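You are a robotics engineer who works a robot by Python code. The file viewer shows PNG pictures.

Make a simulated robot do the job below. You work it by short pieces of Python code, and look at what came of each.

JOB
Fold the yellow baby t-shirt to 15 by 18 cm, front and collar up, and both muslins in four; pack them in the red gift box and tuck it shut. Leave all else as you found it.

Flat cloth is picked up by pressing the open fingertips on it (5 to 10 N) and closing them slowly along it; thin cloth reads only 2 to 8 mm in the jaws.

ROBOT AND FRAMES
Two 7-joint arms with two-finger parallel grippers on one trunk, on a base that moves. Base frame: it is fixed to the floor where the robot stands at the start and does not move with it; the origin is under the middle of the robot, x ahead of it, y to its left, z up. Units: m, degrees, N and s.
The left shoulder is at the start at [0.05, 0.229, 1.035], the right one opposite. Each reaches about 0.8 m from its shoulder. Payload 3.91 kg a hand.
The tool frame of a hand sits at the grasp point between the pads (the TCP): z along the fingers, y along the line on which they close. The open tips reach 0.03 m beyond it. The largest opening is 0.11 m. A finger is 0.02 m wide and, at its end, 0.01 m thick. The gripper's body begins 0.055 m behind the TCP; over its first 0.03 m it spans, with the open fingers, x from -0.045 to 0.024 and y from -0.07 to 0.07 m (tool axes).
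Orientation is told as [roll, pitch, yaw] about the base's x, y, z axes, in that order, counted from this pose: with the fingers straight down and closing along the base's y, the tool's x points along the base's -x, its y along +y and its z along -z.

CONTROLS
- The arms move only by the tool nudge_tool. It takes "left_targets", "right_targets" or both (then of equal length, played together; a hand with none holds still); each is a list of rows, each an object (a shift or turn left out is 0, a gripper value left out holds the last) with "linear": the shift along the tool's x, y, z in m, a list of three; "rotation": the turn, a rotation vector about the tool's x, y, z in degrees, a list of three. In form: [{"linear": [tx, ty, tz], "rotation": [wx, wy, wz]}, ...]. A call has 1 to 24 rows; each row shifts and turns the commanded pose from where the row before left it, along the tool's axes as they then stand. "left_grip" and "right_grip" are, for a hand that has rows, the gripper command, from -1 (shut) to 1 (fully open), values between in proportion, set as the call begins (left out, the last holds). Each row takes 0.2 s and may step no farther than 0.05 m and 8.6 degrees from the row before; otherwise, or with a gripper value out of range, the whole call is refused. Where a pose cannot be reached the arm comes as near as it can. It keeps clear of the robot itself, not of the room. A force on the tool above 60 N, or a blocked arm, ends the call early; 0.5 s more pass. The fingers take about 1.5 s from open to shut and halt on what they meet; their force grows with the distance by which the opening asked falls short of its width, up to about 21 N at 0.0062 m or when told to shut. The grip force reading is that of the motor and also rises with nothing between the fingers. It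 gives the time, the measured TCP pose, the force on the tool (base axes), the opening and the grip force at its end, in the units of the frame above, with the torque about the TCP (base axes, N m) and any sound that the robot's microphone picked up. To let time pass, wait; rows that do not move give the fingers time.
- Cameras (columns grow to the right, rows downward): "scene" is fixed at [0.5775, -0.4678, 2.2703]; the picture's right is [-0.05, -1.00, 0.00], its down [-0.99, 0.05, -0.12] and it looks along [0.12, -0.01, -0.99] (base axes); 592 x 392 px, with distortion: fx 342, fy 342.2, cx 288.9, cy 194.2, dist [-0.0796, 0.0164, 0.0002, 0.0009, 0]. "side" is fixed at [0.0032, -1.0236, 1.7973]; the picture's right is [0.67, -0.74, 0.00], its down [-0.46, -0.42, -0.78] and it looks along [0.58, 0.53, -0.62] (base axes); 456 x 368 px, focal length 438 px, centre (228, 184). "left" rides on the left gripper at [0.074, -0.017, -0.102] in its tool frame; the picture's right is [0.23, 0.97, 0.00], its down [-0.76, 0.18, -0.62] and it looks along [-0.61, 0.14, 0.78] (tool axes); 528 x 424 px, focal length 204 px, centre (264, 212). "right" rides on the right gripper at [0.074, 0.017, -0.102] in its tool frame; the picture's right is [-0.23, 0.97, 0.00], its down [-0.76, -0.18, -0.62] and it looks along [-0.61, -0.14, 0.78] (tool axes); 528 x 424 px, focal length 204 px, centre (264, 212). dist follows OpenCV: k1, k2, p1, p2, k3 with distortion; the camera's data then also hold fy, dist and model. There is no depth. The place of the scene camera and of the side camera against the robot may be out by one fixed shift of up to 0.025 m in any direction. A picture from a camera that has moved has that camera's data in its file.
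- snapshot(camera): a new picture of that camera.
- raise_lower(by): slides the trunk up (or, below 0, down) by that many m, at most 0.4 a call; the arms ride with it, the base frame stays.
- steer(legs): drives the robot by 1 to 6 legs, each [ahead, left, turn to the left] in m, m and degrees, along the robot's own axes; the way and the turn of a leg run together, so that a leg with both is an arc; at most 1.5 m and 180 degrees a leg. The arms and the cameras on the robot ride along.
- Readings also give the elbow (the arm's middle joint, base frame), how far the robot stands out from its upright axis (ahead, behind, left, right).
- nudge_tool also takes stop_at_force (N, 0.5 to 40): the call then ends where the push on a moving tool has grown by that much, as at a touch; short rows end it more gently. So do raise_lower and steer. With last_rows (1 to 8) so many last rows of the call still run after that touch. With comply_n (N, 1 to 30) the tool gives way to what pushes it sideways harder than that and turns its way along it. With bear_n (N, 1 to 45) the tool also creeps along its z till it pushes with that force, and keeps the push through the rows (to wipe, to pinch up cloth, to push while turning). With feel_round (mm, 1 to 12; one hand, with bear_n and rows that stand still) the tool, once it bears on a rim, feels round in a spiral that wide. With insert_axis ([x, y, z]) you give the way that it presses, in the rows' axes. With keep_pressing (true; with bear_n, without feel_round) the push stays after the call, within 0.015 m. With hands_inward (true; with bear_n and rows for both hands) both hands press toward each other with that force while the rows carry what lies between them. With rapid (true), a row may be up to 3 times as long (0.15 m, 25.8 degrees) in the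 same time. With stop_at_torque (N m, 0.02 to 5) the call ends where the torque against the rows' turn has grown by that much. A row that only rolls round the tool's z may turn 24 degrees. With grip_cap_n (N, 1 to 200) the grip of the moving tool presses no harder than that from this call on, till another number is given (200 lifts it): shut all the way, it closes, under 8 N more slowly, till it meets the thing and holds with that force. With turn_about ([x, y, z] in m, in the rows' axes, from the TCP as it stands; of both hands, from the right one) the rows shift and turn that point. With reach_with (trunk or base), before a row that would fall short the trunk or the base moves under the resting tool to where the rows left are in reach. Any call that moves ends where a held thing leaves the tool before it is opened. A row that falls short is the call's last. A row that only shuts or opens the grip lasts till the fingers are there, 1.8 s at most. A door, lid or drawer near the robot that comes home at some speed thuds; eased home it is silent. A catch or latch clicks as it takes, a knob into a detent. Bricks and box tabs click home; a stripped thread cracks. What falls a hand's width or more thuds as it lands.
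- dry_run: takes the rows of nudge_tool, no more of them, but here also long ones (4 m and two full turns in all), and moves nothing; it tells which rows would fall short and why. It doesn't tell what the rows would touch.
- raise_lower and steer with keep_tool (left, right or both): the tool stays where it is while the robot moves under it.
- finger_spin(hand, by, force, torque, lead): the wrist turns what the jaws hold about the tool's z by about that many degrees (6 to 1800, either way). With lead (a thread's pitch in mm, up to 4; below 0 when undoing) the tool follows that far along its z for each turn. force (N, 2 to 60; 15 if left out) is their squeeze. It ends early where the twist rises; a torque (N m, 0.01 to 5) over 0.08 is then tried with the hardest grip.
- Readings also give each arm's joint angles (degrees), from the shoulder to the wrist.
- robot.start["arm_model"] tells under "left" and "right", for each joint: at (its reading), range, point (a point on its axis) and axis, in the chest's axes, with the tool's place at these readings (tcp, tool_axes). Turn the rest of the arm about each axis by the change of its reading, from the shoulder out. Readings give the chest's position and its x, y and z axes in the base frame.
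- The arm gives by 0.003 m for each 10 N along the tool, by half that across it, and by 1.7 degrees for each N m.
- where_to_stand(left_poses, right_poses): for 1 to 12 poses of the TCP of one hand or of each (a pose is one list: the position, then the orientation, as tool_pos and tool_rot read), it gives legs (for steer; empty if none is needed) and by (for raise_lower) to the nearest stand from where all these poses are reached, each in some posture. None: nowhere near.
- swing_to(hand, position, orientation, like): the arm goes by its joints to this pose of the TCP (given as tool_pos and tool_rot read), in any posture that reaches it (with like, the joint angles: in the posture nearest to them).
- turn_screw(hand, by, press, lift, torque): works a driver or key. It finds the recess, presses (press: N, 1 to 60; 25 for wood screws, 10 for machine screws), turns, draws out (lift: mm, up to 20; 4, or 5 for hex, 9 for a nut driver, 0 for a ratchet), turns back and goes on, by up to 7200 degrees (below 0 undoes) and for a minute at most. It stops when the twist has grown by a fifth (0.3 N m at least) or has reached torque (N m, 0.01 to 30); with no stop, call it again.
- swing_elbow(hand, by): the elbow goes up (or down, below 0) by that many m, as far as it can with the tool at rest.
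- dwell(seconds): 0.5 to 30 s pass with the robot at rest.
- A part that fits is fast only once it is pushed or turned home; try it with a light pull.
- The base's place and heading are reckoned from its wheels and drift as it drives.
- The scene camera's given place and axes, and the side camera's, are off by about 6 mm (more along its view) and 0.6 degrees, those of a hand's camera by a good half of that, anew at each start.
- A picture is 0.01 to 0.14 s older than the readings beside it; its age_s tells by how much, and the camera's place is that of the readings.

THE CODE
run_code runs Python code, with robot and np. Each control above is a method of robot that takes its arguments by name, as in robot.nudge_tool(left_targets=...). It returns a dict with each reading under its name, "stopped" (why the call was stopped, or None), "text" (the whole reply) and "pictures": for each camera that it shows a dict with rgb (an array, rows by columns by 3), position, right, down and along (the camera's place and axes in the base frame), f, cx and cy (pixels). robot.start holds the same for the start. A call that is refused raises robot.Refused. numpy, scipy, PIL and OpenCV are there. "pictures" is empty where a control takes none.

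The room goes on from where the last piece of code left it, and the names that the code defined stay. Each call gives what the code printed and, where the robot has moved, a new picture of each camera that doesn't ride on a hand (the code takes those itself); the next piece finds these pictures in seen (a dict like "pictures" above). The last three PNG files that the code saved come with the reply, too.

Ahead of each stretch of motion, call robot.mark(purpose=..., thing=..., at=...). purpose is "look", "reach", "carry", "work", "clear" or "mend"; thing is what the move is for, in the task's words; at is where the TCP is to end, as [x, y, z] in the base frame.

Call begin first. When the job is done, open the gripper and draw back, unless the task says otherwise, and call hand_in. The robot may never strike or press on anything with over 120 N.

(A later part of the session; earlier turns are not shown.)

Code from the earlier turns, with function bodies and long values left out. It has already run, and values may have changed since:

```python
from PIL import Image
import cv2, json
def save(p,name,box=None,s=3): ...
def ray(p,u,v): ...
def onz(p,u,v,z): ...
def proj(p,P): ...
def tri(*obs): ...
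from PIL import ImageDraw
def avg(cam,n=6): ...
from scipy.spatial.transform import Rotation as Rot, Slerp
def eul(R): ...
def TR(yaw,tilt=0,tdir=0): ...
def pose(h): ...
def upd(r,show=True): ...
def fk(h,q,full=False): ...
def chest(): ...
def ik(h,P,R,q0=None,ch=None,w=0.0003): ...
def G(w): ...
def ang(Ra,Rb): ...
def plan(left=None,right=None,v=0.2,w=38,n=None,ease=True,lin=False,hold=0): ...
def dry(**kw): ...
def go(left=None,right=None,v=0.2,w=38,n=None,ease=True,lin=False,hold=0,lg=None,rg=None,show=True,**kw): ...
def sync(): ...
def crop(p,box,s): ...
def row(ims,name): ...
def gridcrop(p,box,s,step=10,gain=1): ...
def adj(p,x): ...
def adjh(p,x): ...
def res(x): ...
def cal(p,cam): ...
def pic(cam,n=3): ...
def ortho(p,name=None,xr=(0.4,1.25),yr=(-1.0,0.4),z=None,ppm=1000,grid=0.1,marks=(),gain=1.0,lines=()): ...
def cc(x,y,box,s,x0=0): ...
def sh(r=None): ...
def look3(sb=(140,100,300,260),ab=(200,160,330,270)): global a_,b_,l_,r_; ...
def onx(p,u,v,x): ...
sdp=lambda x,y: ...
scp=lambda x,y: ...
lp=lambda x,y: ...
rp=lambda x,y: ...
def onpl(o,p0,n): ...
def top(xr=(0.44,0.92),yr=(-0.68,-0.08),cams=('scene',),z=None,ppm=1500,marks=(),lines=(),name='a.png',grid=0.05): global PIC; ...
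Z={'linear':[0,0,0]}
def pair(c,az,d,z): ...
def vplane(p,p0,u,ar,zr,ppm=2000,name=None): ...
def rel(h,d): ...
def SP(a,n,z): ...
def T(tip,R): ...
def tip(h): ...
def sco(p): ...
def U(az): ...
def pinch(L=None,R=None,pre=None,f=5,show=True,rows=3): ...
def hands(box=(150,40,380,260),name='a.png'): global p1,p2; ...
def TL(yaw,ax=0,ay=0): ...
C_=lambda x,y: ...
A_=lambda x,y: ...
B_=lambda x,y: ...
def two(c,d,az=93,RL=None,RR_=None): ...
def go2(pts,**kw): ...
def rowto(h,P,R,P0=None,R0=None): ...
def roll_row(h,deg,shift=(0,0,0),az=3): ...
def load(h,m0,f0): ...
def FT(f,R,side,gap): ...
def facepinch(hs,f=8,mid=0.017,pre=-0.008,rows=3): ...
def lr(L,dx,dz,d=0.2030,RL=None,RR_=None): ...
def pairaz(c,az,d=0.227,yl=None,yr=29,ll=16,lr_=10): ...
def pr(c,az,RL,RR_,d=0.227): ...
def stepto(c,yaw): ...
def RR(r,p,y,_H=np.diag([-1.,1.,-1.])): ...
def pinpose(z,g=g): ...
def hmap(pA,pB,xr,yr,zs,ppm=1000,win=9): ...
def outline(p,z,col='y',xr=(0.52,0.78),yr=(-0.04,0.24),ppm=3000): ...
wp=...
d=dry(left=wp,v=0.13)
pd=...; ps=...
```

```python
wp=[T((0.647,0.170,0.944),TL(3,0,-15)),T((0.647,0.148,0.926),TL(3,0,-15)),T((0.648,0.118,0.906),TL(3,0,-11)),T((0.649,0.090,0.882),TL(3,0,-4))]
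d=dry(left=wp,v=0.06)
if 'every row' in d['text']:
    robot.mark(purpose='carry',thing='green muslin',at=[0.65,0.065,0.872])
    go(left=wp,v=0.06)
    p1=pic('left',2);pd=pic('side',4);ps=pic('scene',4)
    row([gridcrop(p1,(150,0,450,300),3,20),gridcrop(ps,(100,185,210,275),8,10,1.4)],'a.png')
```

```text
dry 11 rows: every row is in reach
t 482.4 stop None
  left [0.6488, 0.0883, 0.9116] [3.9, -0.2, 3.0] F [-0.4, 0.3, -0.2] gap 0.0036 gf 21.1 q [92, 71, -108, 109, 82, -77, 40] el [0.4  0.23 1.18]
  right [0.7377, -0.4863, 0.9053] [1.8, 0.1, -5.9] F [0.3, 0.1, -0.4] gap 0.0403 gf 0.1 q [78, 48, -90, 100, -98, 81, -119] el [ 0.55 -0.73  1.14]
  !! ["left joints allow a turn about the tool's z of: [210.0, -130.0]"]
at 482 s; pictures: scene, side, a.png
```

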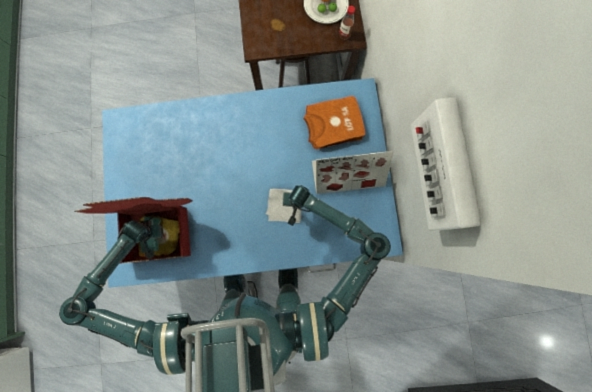

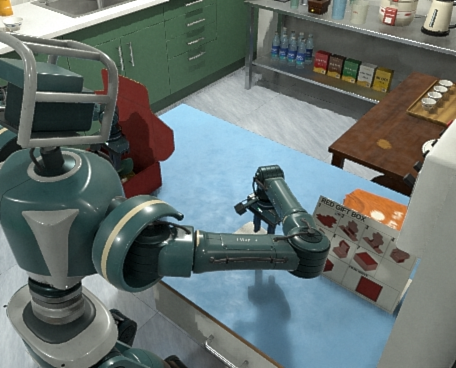

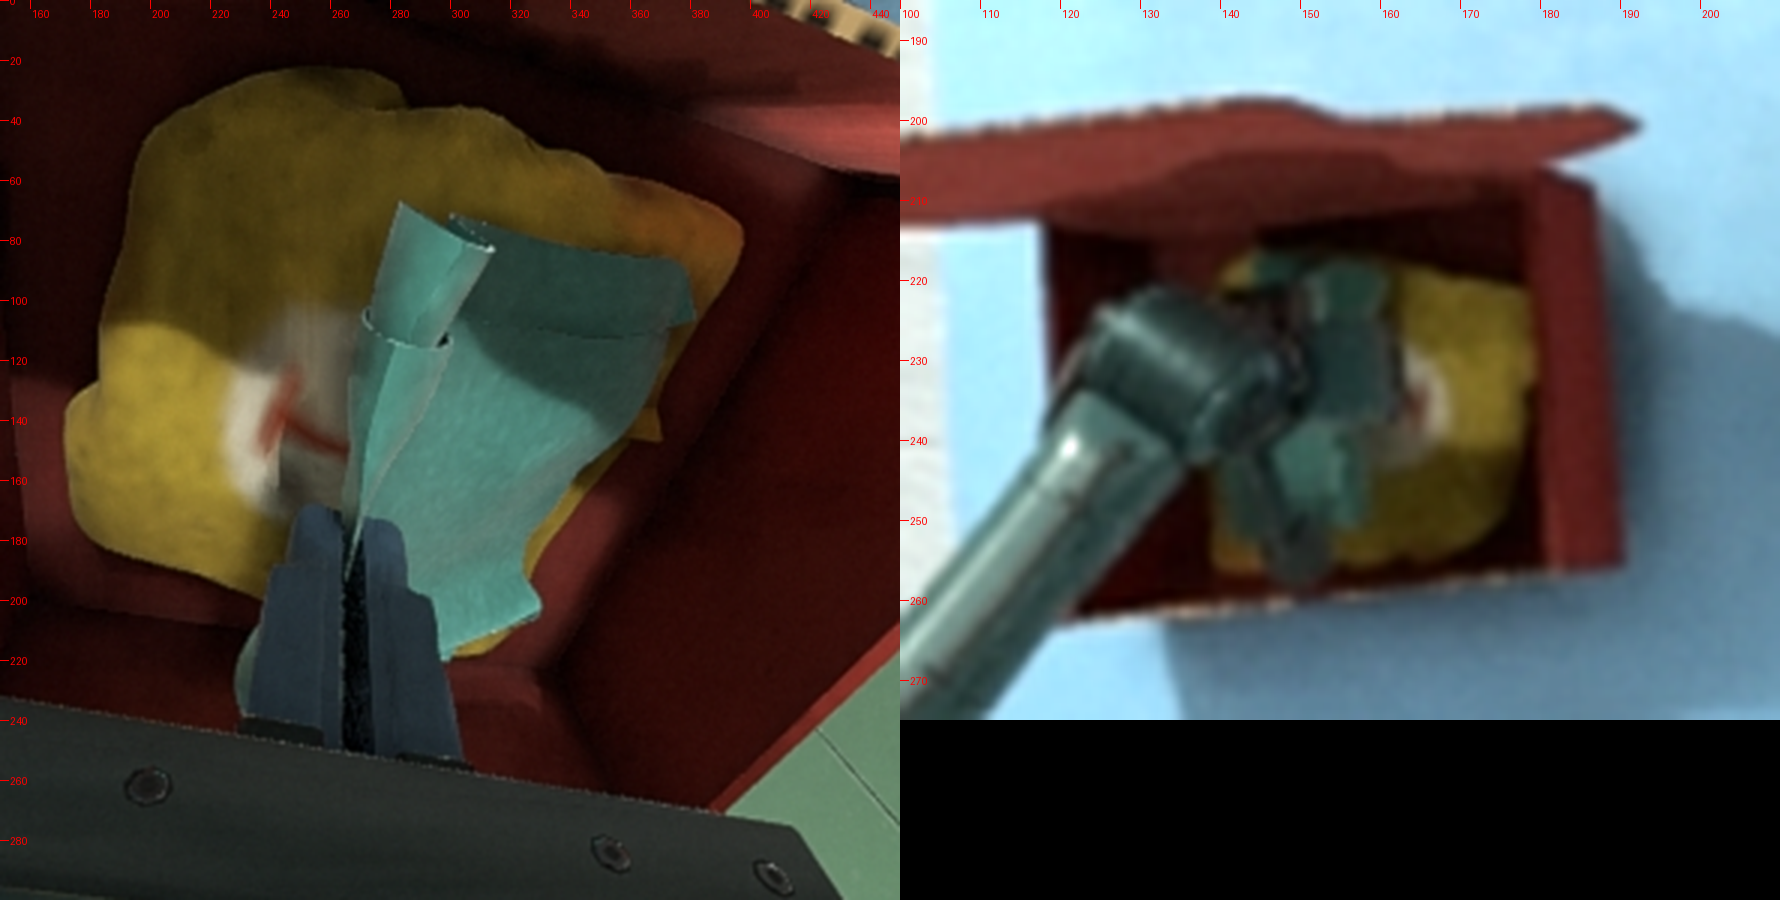

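```python
wp=[T((0.650,0.073,0.862),TL(3,0,3)),T((0.650,0.061,0.842),TL(3,0,9))]
d=dry(left=wp,v=0.06)
if 'every row' in d['text']:
    go(left=wp,v=0.06)
    p1=pic('left',2);im1=gridcrop(p1,(150,0,450,300),3,20)
    robot.mark(purpose='clear',thing='green muslin',at=[0.65,0.05,0.93])
    go(left=[T((0.650,0.059,0.842),TL(3,0,9))],lg=0.026,hold=2,show=False)
    go(left=[T((0.651,0.036,0.844),TL(3,0,11)),T((0.651,0.030,0.862),TL(3,0,11)),T((0.655,0.06,0.93),TL(3,0,6))],v=0.08)
    p1=pic('left',2)
    row([im1,gridcrop(p1,(150,0,450,300),3,20)],'a.png')
```

```text
dry 5 rows: every row is in reach
t 483.8 stop None
  left [0.65, 0.0656, 0.8717] [-8.6, 0.6, 3.1] F [-0.1, 0.6, 0.4] gap 0.0036 gf 20.8 q [85, 71, -107, 105, 91, -65, 33] el [0.4  0.23 1.17]
  right [0.7376, -0.4863, 0.9053] [1.8, 0.1, -6.0] F [0.1, 0.1, -0.4] gap 0.0403 gf 0.0 q [78, 48, -90, 100, -98, 81, -119] el [ 0.55 -0.73  1.14]
  !! ["left joints allow a turn about the tool's z of: [200.0, -140.0]"]
t 486.8 stop None
  left [0.6553, 0.0636, 0.96] [-6.3, 0.4, 3.1] F [0.2, 0.3, 0.1] gap 0.0256 gf 0.0 q [96, 72, -104, 109, 95, -79, 36] el [0.4  0.23 1.19]
  right [0.7376, -0.4862, 0.9054] [1.8, 0.1, -5.9] F [0.1, -0.1, -0.4] gap 0.0403 gf 0.0 q [78, 48, -90, 100, -98, 81, -119] el [ 0.55 -0.73  1.14]
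  !! ["left joints allow a turn about the tool's z of: [200.0, -130.0]"]
at 487 s; pictures: scene, side, a.png
```

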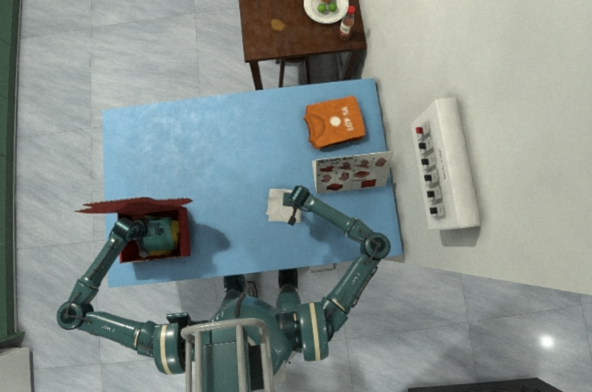

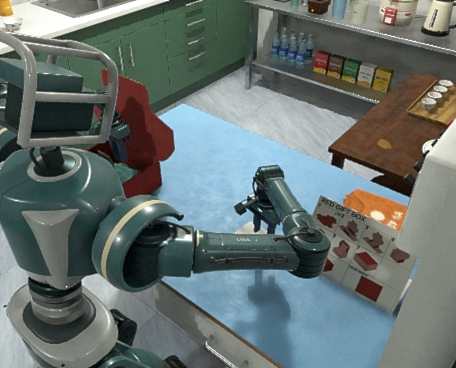

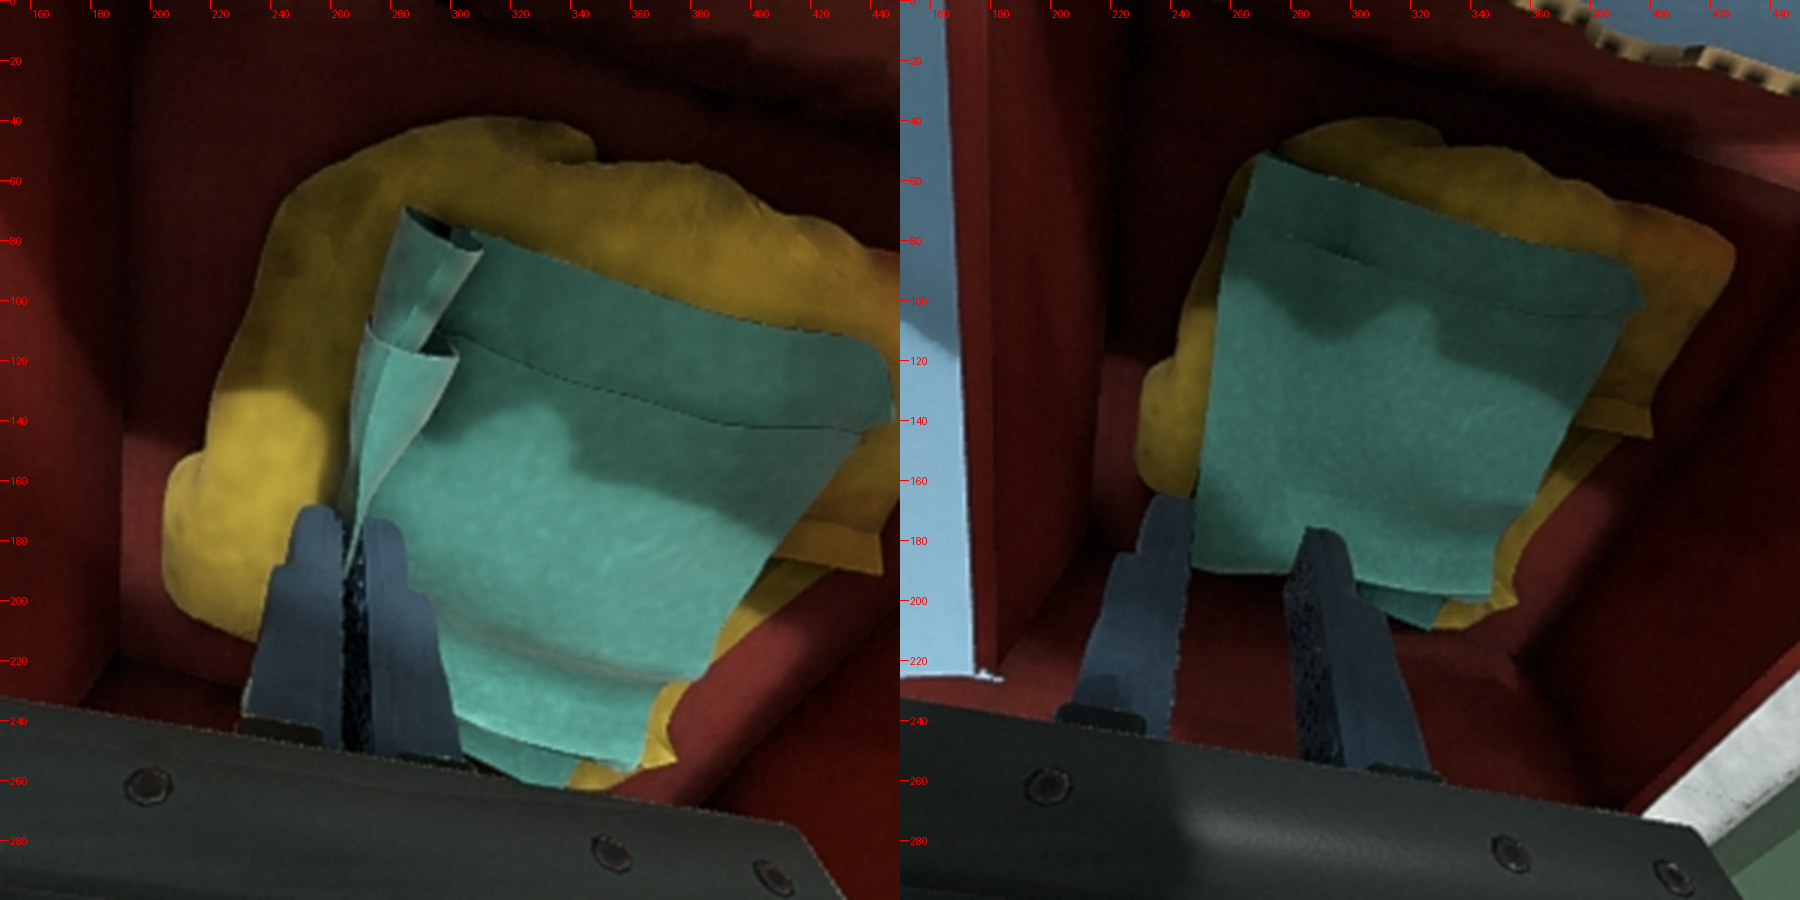

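```python
p1=pic('left',4);p2=pic('right',4);ps=pic('scene',4)
im=outline(p1,0.832,'g')
row([im,ortho(ps,None,(0.52,0.78),(-0.04,0.24),0.832,3000,0.05,(),gain=1.6)],'a.png')
row([ortho(p2,None,(0.62,0.86),(-0.58,-0.32),0.803,3200,0.02,()),ortho(ps,None,(0.62,0.86),(-0.58,-0.32),0.803,3200,0.02,())],'b.png')
```

```text
rect 0.149 x 0.140  ang 87  centre (0.655,0.103) fill 0.84 hullfill 0.93
at 487 s; pictures: a.png, b.png
```

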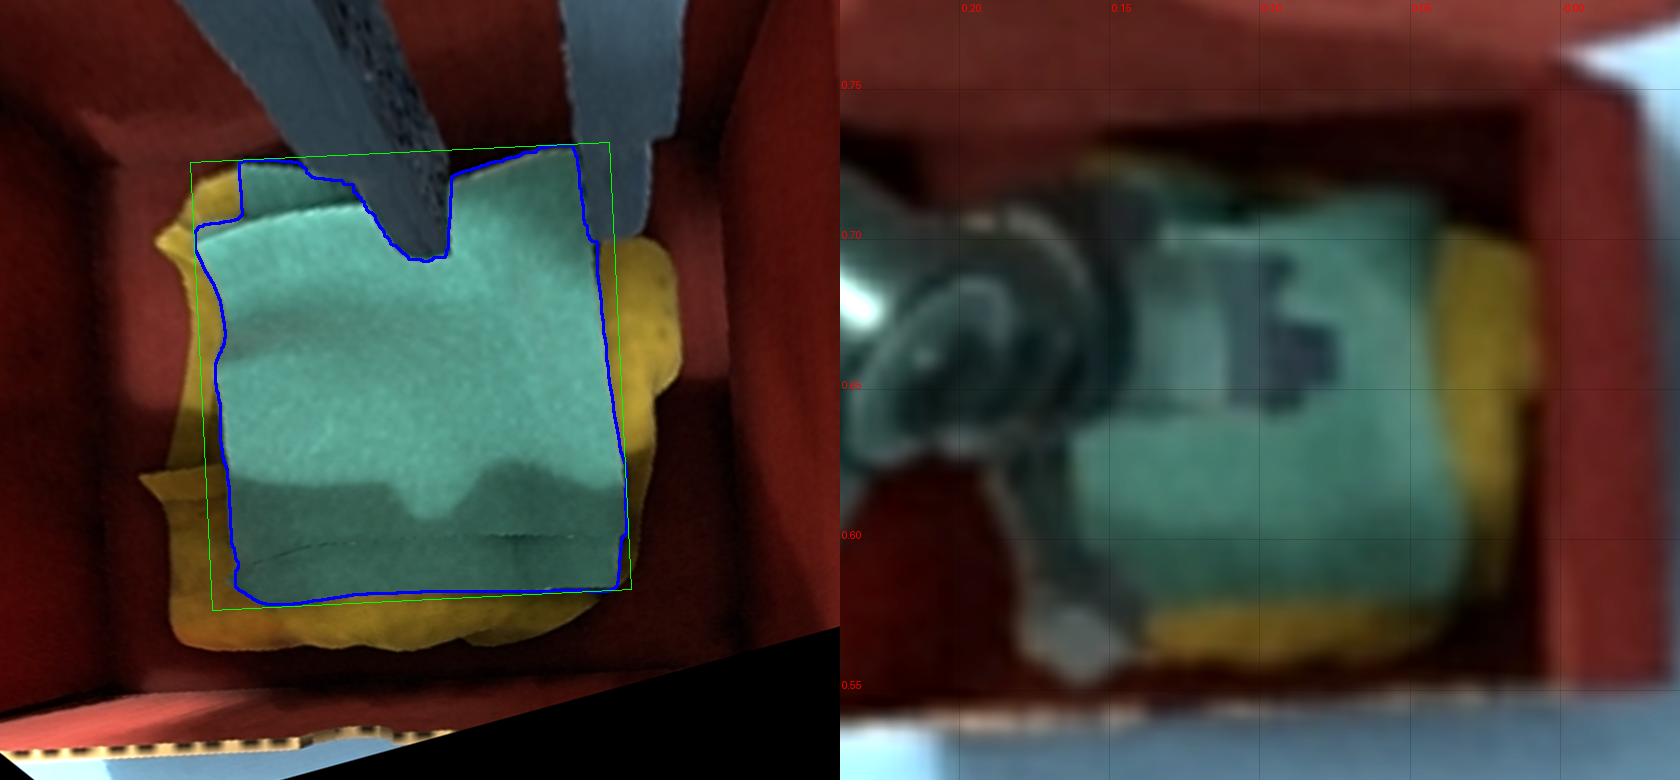

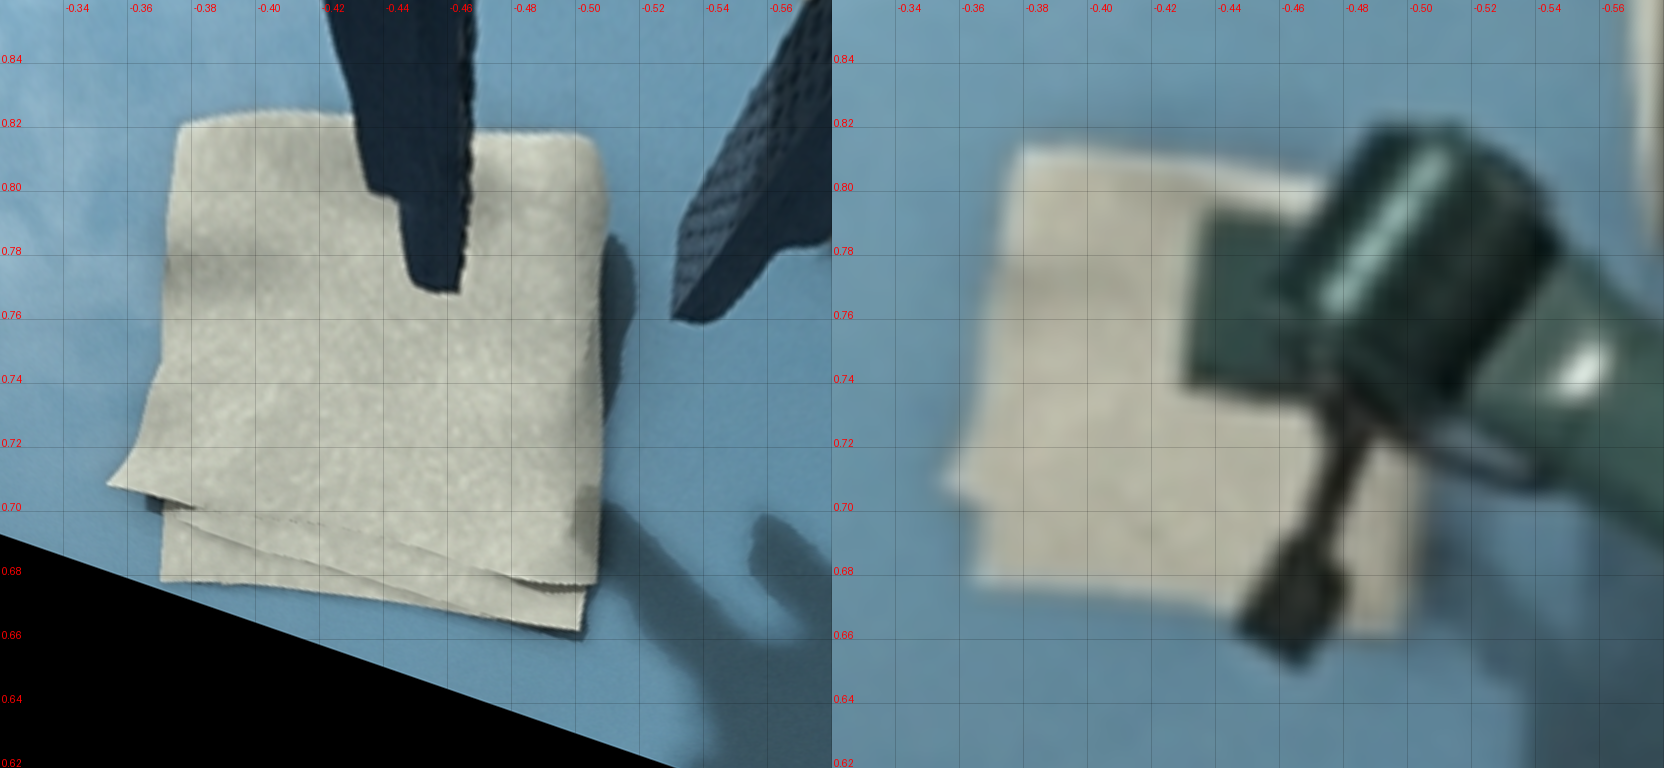

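```python
Rw=TL(-4,0,-3.5)
wr=[T((0.735,-0.495,0.83),Rw),T((0.735,-0.496,0.806),Rw)]
wl=[T((0.645,0.05,0.97),TL(3,0,2)),T((0.63,0.04,1.0),TL(3,0,0))]
d=dry(left=wl,right=wr,v=0.09)
if 'every row' in d['text']:
    robot.mark(purpose='reach',thing='white muslin',at=[float(x) for x in wr[-1][0]])
    go(left=wl,right=wr,v=0.09)
    p2=pic('right',2);im1=gridcrop(p2,(150,0,450,300),3,20)
    im1.save('a.png')
```

```text
dry 6 rows: every row is in reach
t 488.5 stop None
  left [0.6297, 0.0397, 1.0298] [0.1, -0.3, 3.0] F [-0.2, 0.2, -0.1] gap 0.0256 gf 0.1 q [104, 72, -98, 118, 96, -92, 46] el [0.4  0.23 1.21]
  right [0.7351, -0.4975, 0.8357] [3.4, 0.2, -4.1] F [-0.1, 0.0, -0.4] gap 0.0403 gf 0.1 q [71, 48, -92, 95, -102, 72, -124] el [ 0.54 -0.73  1.11]
  !! ["left joints allow a turn about the tool's z of: [210.0, -120.0]", "right joints allow a turn about the tool's z of: [300.0, -50.0]"]
at 488 s; pictures: scene, side, a.png
```

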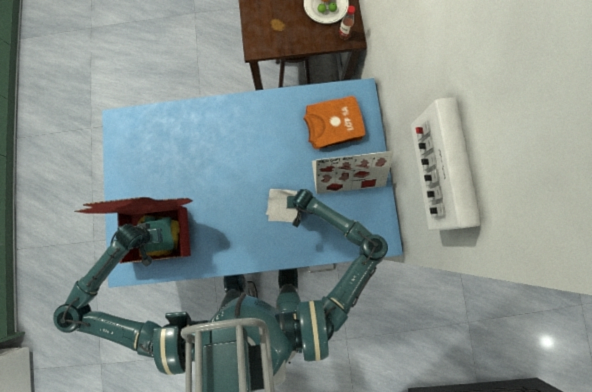

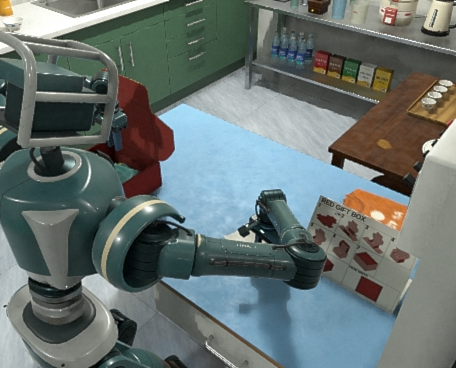

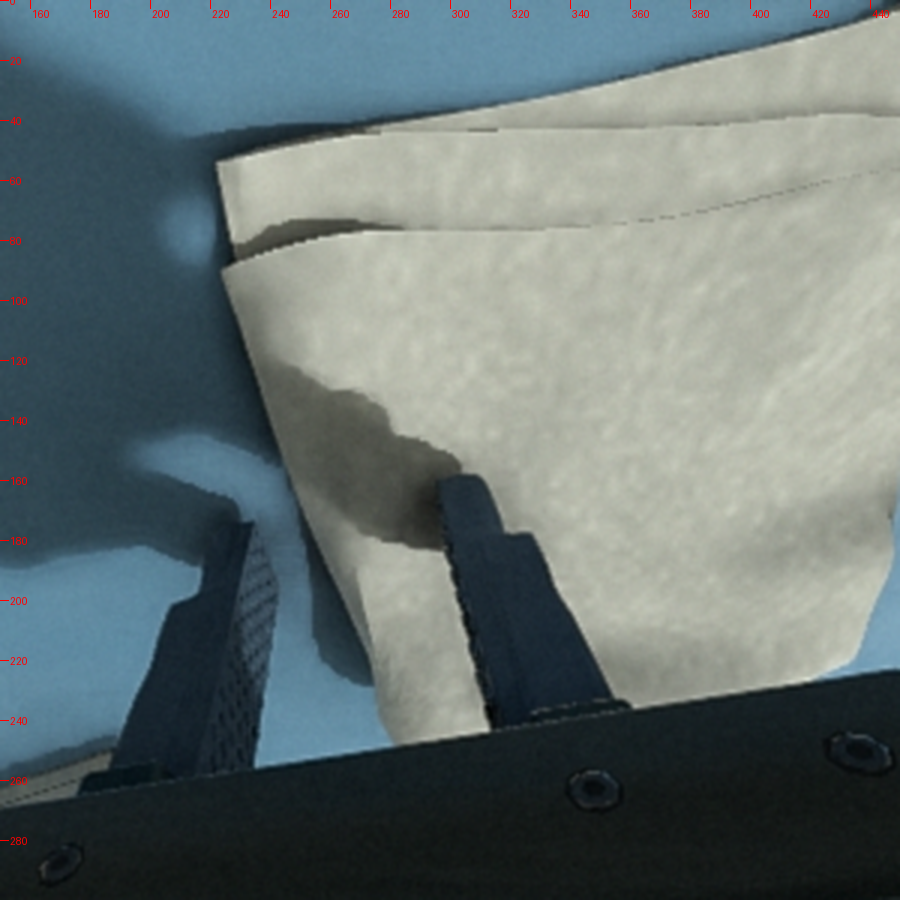

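```python
upd(robot.nudge_tool(right_targets=[rel('right',[0,0.001,0])]+[Z]*3,bear_n=6),False);sync()
r=upd(robot.nudge_tool(right_targets=[rel('right',[0,0.005,0])]*2+[Z]*4,right_grip=-1,bear_n=6),True);sync()
p2=pic('right',2);gridcrop(p2,(150,0,450,300),3,20).save('a.png');print(tip('right'))
```

```text
t 490.8 stop None
  left [0.6296, 0.04, 1.0296] [0.1, -0.3, 3.0] F [-0.1, 0.3, 0.0] gap 0.0256 gf 0.0 q [104, 72, -98, 118, 96, -92, 46] el [0.4  0.23 1.21]
  right [0.7361, -0.4861, 0.8311] [3.8, 0.0, -4.2] F [0.4, -1.3, 5.8] gap 0.0032 gf 20.7 q [70, 46, -92, 94, -103, 72, -123] el [ 0.55 -0.72  1.1 ]
  !! ["right joints allow a turn about the tool's z of: [300.0, -50.0]"]
[ 0.73624561 -0.48411712  0.80116596]
at 491 s; pictures: scene, side, a.png
```

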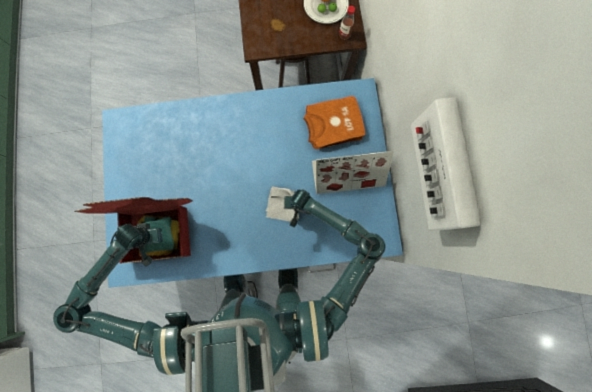

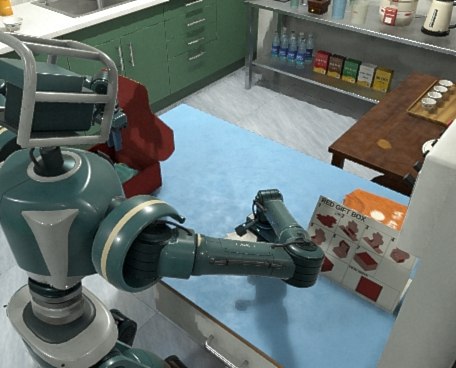

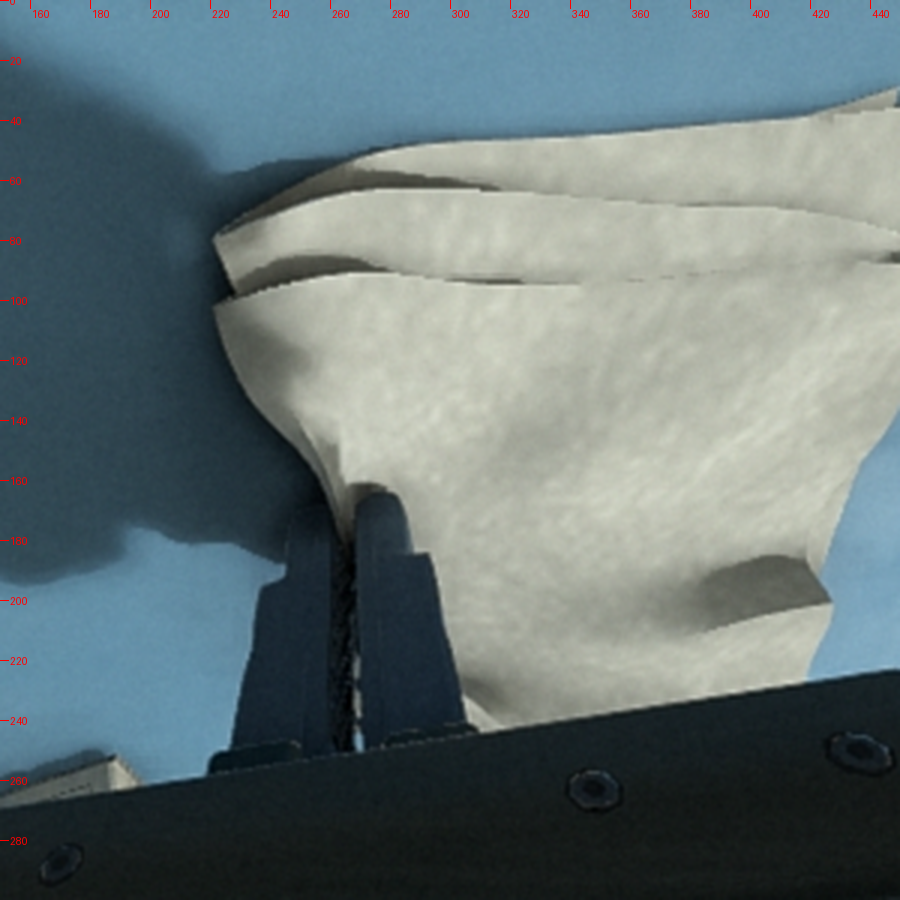

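```python
wr=[T((0.736,-0.480,0.835),TL(-4,0,-5)),T((0.734,-0.455,0.875),TL(-4,0,-9))]
d=dry(right=wr,v=0.07)
if 'every row' in d['text']:
    robot.mark(purpose='carry',thing='white muslin',at=[0.65,0.065,0.88])
    go(right=wr,v=0.07)
    p2=pic('right',2);pd=pic('side',4);p1=pic('left',2)
    row([gridcrop(p2,(150,0,450,300),3,20),gridcrop(pd,(180,150,330,300),6,20)],'a.png')
    gridcrop(p1,(0,0,528,424),2,20).save('b.png')
```

```text
dry 7 rows: every row is in reach
t 492.6 stop None
  left [0.63, 0.04, 1.0295] [0.1, -0.2, 3.0] F [0.1, 0.2, -0.1] gap 0.0256 gf 0.1 q [104, 72, -98, 118, 96, -92, 46] el [0.4  0.23 1.21]
  right [0.7337, -0.4596, 0.9018] [8.6, 0.9, -3.8] F [0.0, 0.0, -0.6] gap 0.0029 gf 21.1 q [75, 47, -87, 100, -96, 77, -121] el [ 0.55 -0.72  1.13]
  !! ["right joints allow a turn about the tool's z of: [290.0, -50.0]"]
at 493 s; pictures: scene, side, a.png, b.png
```

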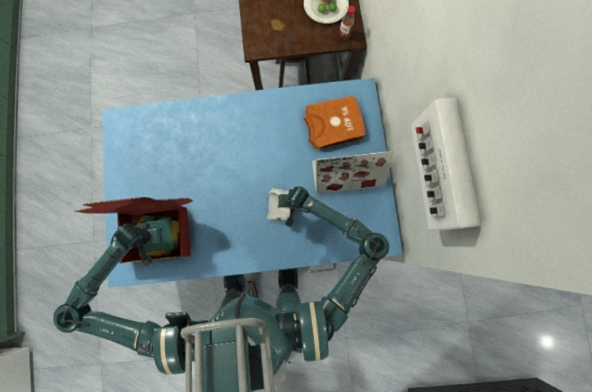

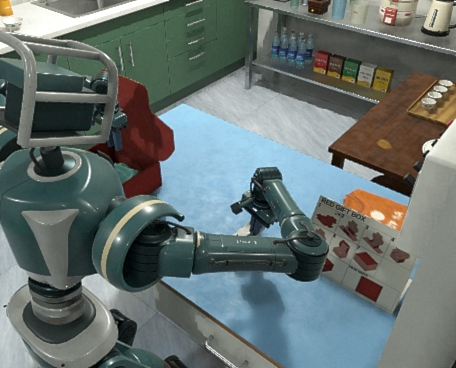

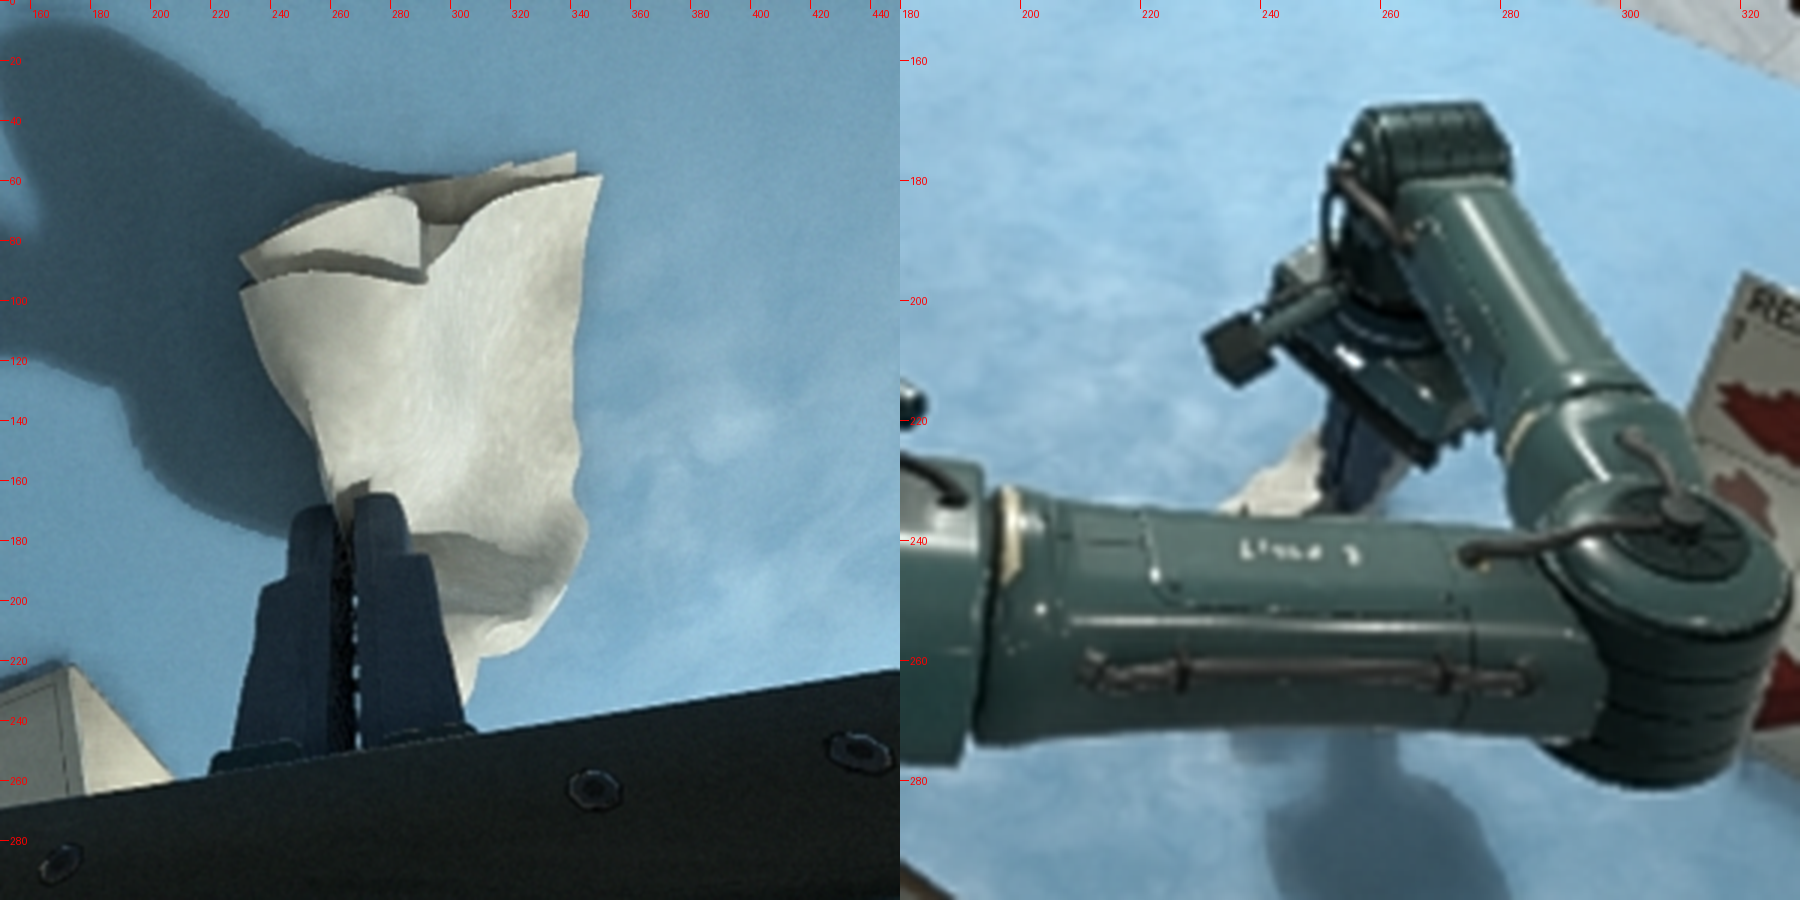

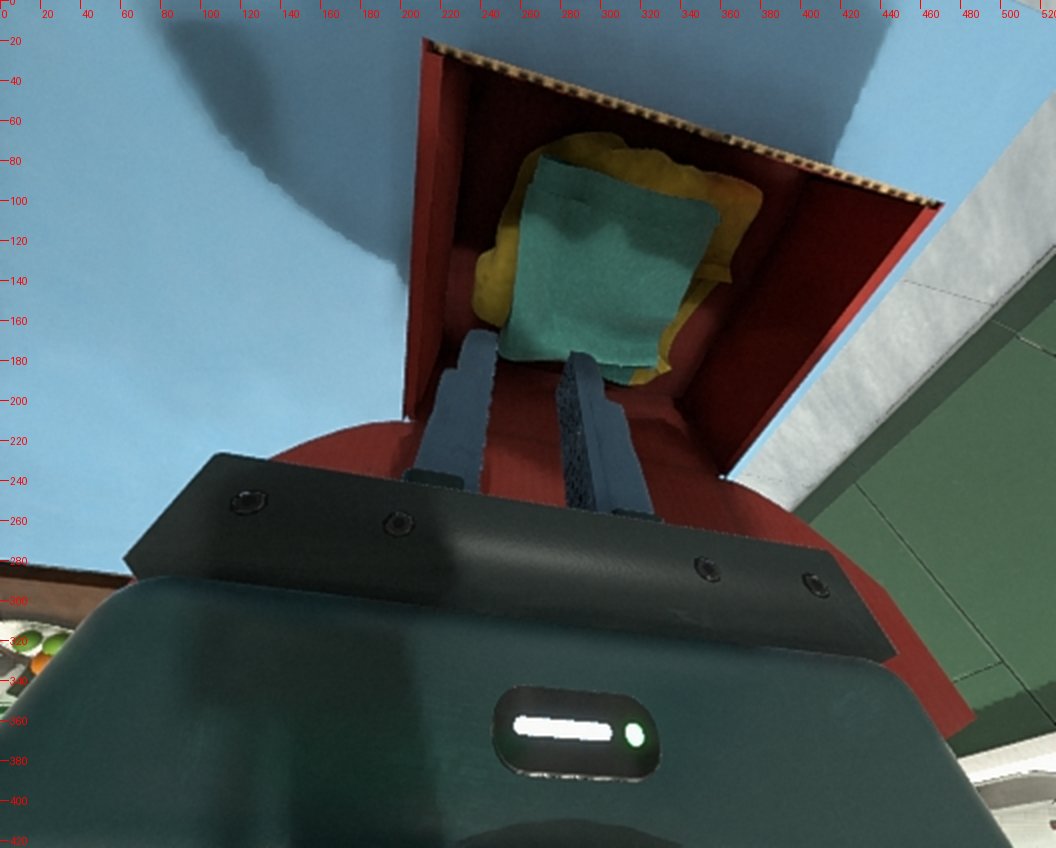

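```python
pd=pic('side',6);ps=pic('scene',6);p1=pic('left',3)
BA=np.radians(2.8);EX=np.array([np.cos(BA),np.sin(BA),0]);EY=np.array([-np.sin(BA),np.cos(BA),0]);EZ=np.array([0,0,1.])
HG=np.array([0.748,0.108,0.907])
def planeimg(p,O,a,b,ar,br,ppm=2500,grid=0.02,gain=1.3,lines=()):
    """picture on plane O+s*a+t*b; s to the right, t up"""
    W=int((ar[1]-ar[0])*ppm);H=int((br[1]-br[0])*ppm)
    S,Tt=np.meshgrid(ar[0]+(np.arange(W)+.5)/ppm,br[1]-(np.arange(H)+.5)/ppm)
    PP=O+S.reshape(-1,1)*a+Tt.reshape(-1,1)*b;uv=proj(p,PP)-0.5;uv[((PP-p['position'])@p['along'])<0.01]=-100
    uv=uv.reshape(H,W,2).astype(np.float32)
    I=Image.fromarray(np.clip(cv2.remap(p['rgb'],uv[...,0],uv[...,1],cv2.INTER_CUBIC)*float(gain),0,255).astype(np.uint8));d=ImageDraw.Draw(I,'RGBA')
    for s in np.arange(np.ceil(ar[0]/grid-1e-6)*grid,ar[1],grid): c=(s-ar[0])*ppm;d.line([(c,0),(c,H)],fill=(255,255,255,50));d.text((c+2,2),'%.2f'%s,fill=(255,255,0,255))
    for t in np.arange(np.ceil(br[0]/grid-1e-6)*grid,br[1],grid): r=(br[1]-t)*ppm;d.line([(0,r),(W,r)],fill=(255,255,255,50));d.text((2,r-11),'%.2f'%t,fill=(255,255,0,255))
    return I
row([planeimg(pd,HG,-EY,EZ,(-0.12,0.24),(-0.04,0.31)),planeimg(p1,HG,-EY,EZ,(-0.24,0.24),(-0.04,0.31),ppm=2000)],'a.png')
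gridcrop(pd,(305,190,430,315),8,10).save('b.png')
```

```text
at 493 s; pictures: a.png, b.png
```

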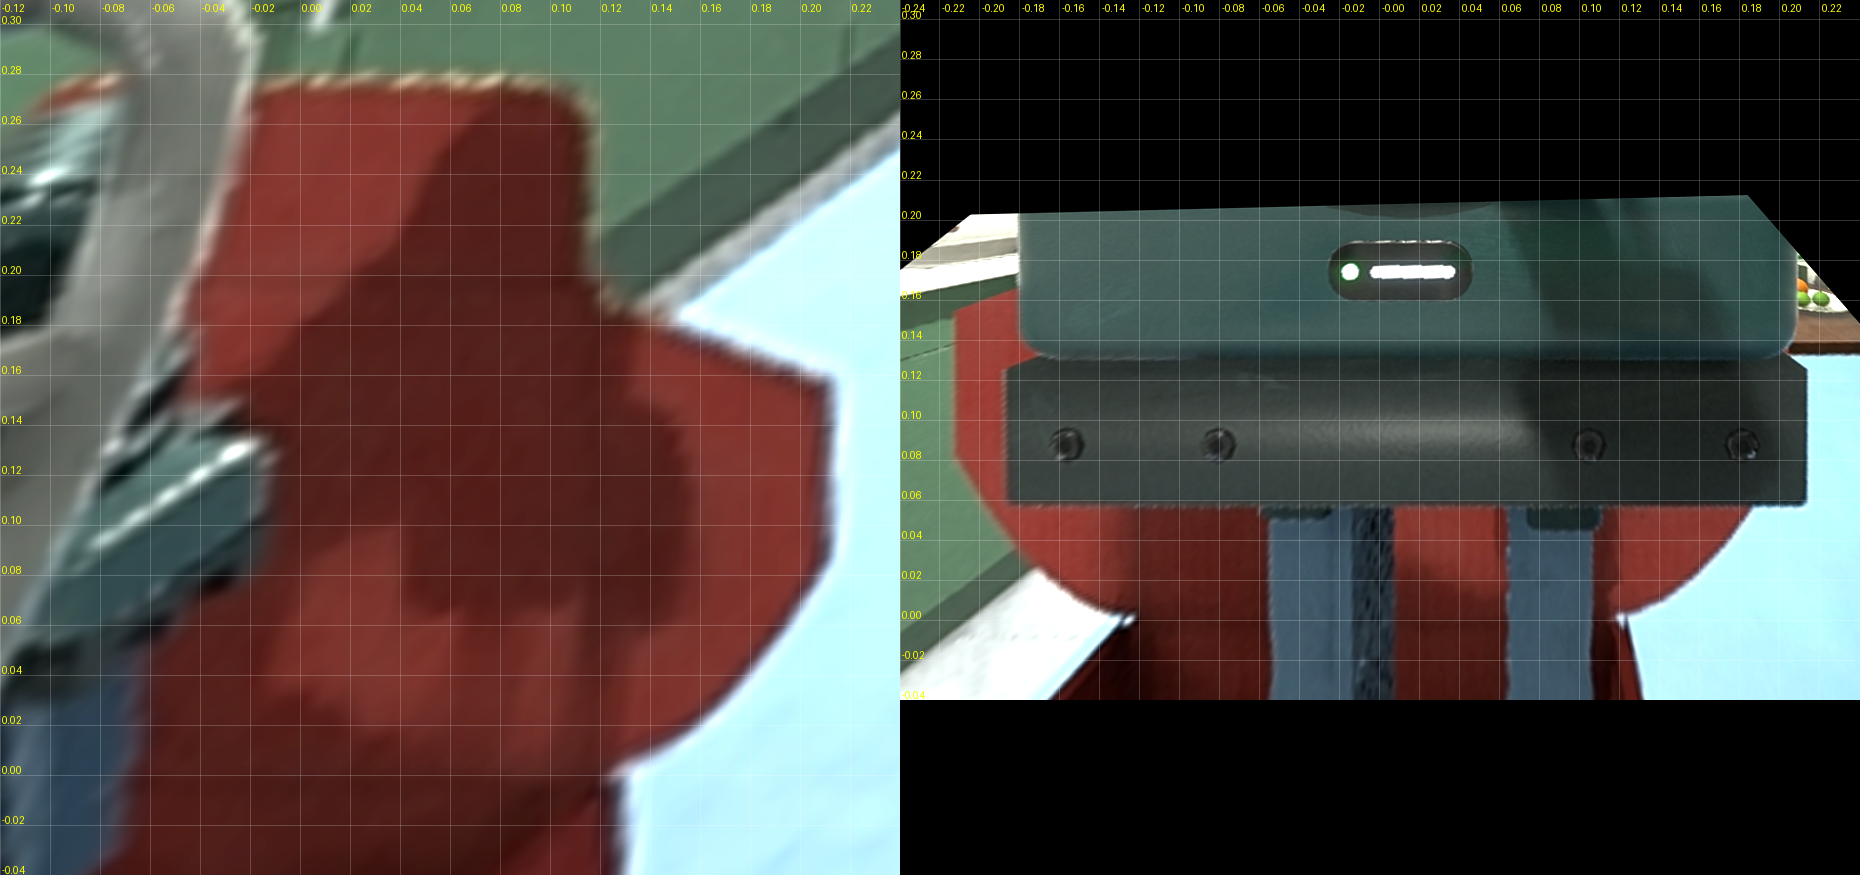

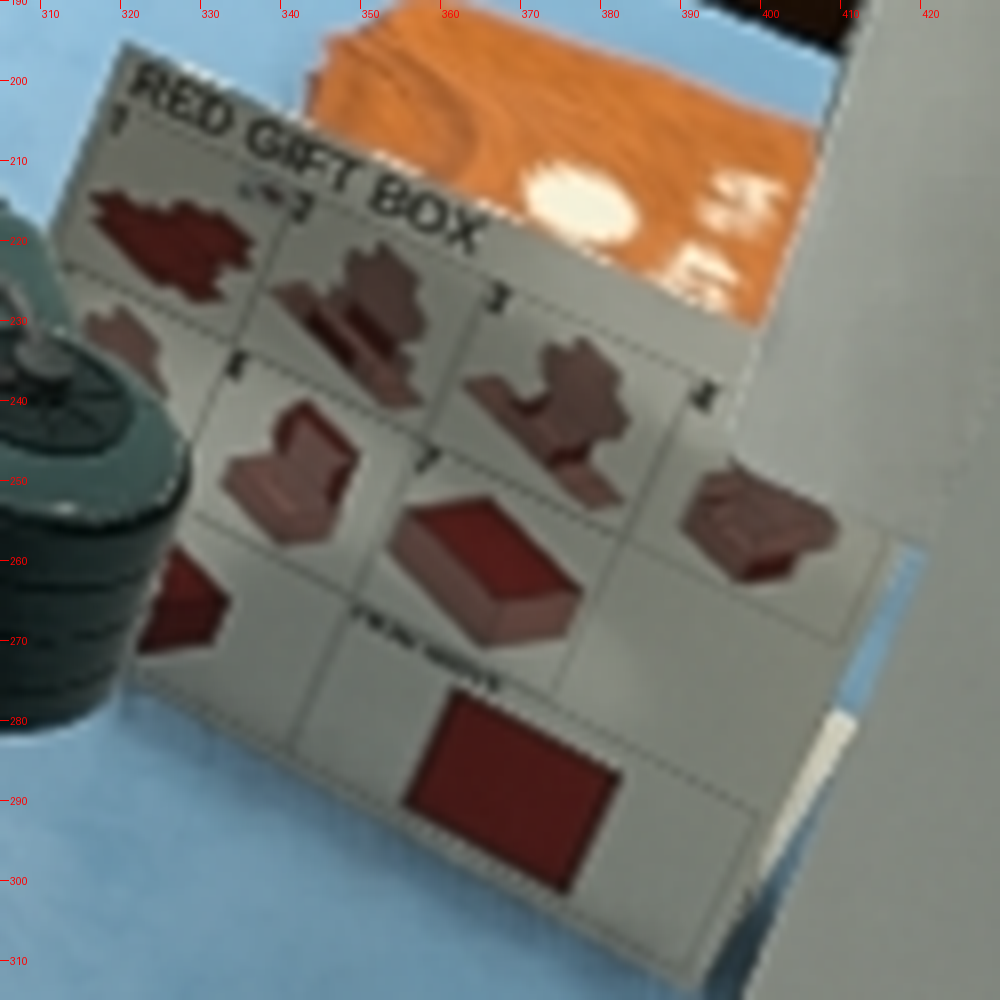

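```python
def dust(h,th,r=0.075,t=0.135,pitch=45,yawth=None,tilt=0):
    """TCP pose on the dust flap of that side folded by th"""
    sg=-1 if h=='right' else 1
    a=np.radians(th);dirv=sg*EY*np.cos(a)-EX*np.sin(a)
    P=sg*0.118*EY+r*dirv+t*EZ
    yt=th if yawth is None else yawth
    az=2.8-sg*(90-yt)
    R=TR(az,pitch,az)
    Q=Rot.from_rotvec(-EY*np.radians(tilt)).as_matrix()
    return (HG+Q@P,Q@R)
for bx,bz in((0.14,1.183),(0.18,1.183),(0.22,1.183),(0.18,1.27)):
    ch=(np.array([bx,0.103-(0.648-bx)*np.tan(BA),bz]),np.stack([EX,EY,EZ],1))
    print('base',ch[0].round(3))
    q=np.array([95,60,-100,105,-90,85,-115.])
    for nm,w in [('lay0',T((0.647,0.172,0.96),TL(3,0,-15))),('lay1',T((0.65,0.06,0.85),TL(3,0,9)))]+[('dust%d'%th,dust('right',th)) for th in(0,45,90,120,140)]+[('front',T((0.545,0.09,0.93),TR(3,45,3))),('top',T((0.58,0.06,0.91),TR(3,0,3)))]:
        q,e,ea,el=ik('right',*w,q0=q,ch=ch);print('  ',nm,q,e,ea,el)
```

```text
base [0.14  0.078 1.183]
   lay0 [  89.    7.  -91.   72.  -84.   75. -117.] 0.0 0.0 [ 0.51 -0.15  1.18]
   lay1 [  85.    8. -105.   70.  -93.   82. -117.] 0.0 0.0 [ 0.51 -0.16  1.15]
   dust0 [  88.   13. -144.    5. -161. -100. -100.] 0.024 12.4 [ 0.51 -0.19  1.16]
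   dust45 [  88.   12. -144.    5. -161.  -90.  -71.] 0.108 32.0 [ 0.51 -0.19  1.16]
   dust90 [  87.    7. -144.    5. -161.  -75.  -37.] 0.169 54.9 [ 0.51 -0.16  1.15]
   dust120 [ 132.   -6. -144.   97.  -91.   56.  -57.] 0.0 0.0 [ 0.44 -0.09  1.38]
   dust140 [ 124.  -13. -142.   77.  -77.   73.  -57.] 0.0 0.0 [ 0.45 -0.06  1.34]
   front [ 121.   -8. -133.  126. -128.   68.  -33.] 0.0 0.0 [ 0.46 -0.08  1.33]
   top [ 101.   18. -113.   97.  -81.   70. -105.] 0.0 0.0 [ 0.5  -0.21  1.23]
base [0.18  0.08  1.183]
   lay0 [  90.   11.  -92.   83.  -86.   74. -108.] 0.0 0.0 [ 0.55 -0.17  1.18]
   lay1 [  86.   11. -106.   81.  -94.   81. -109.] 0.0 0.0 [ 0.55 -0.17  1.16]
   dust0 [ 107.   32. -144.   60. -161.  -68. -112.] 0.023 17.9 [ 0.51 -0.29  1.25]
   dust45 [ 123.   53. -133.  112.  -86.   24. -169.] 0.0 0.1 [ 0.43 -0.38  1.28]
   dust90 [ 116.   34. -119.  122. -128.   68.  -80.] 0.0 0.0 [ 0.49 -0.29  1.29]
   dust120 [ 112.   14. -115.  106. -114.   89.  -58.] 0.0 0.0 [ 0.53 -0.19  1.29]
   dust140 [ 108.    4. -113.   87. -105.   99.  -50.] 0.0 0.0 [ 0.54 -0.13  1.27]
   front [ 103.    1. -120.  131. -134.   91.  -42.] 0.0 0.0 [ 0.54 -0.12  1.24]
   top [  91.   23. -101.  106.  -92.   80.  -97.] 0.0 0.0 [ 0.54 -0.23  1.18]
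base [0.22  0.082 1.183]
   lay0 [  90.   13.  -92.   93.  -88.   73. -100.] 0.0 0.0 [ 0.59 -0.18  1.18]
   lay1 [  87.   14. -107.   92.  -95.   81. -101.] 0.0 0.0 [ 0.59 -0.18  1.16]
   dust0 [ 124.   49. -144.  114. -115.    4. -169.] 0.053 32.1 [ 0.48 -0.36  1.29]
   dust45 [ 133.   54. -144.  122.  -94.   20. -158.] 0.0 0.0 [ 0.44 -0.38  1.3 ]
   dust90 [ 123.   32. -126.  131. -128.   67.  -70.] 0.0 0.0 [ 0.52 -0.28  1.32]
   dust120 [ 119.   12. -119.  114. -109.   87.  -49.] 0.0 0.0 [ 0.56 -0.18  1.32]
   dust140 [ 114.    2. -117.   96.  -98.   96.  -42.] 0.0 0.0 [ 0.57 -0.13  1.3 ]
   front [ 108.   -7. -122.  135. -128.   92.  -30.] 0.0 0.0 [ 0.57 -0.07  1.27]
   top [  95.   23. -106.  114.  -91.   76.  -89.] 0.0 0.0 [ 0.58 -0.23  1.2 ]
base [0.18 0.08 1.27]
   lay0 [  81.   10.  -96.   80.  -93.   67. -110.] 0.0 0.0 [ 0.55 -0.16  1.22]
   lay1 [  77.    8. -109.   72. -100.   74. -111.] 0.0 0.0 [ 0.54 -0.16  1.19]
   dust0 [  99.   32. -144.   61. -161.  -59. -119.] 0.017 14.8 [ 0.52 -0.29  1.3 ]
   dust45 [ 117.   46. -144.  110. -115.    9. -142.] 0.0 0.0 [ 0.46 -0.35  1.36]
   dust90 [ 105.   31. -126.  120. -143.   66.  -70.] 0.0 0.0 [ 0.52 -0.28  1.33]
   dust120 [  99.   13. -118.  103. -125.   88.  -53.] 0.0 0.0 [ 0.55 -0.18  1.31]
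   dust140 [  95.    3. -114.   84. -116.   98.  -47.] 0.0 0.0 [ 0.55 -0.13  1.29]
   front [  89.   -1. -130.  122. -147.   91.  -40.] 0.0 0.0 [ 0.55 -0.11  1.25]
   top [  82.   21. -107.  101. -101.   72.  -97.] 0.0 0.0 [ 0.54 -0.22  1.22]
at 493 s; pictures: none, as the robot has not moved
```

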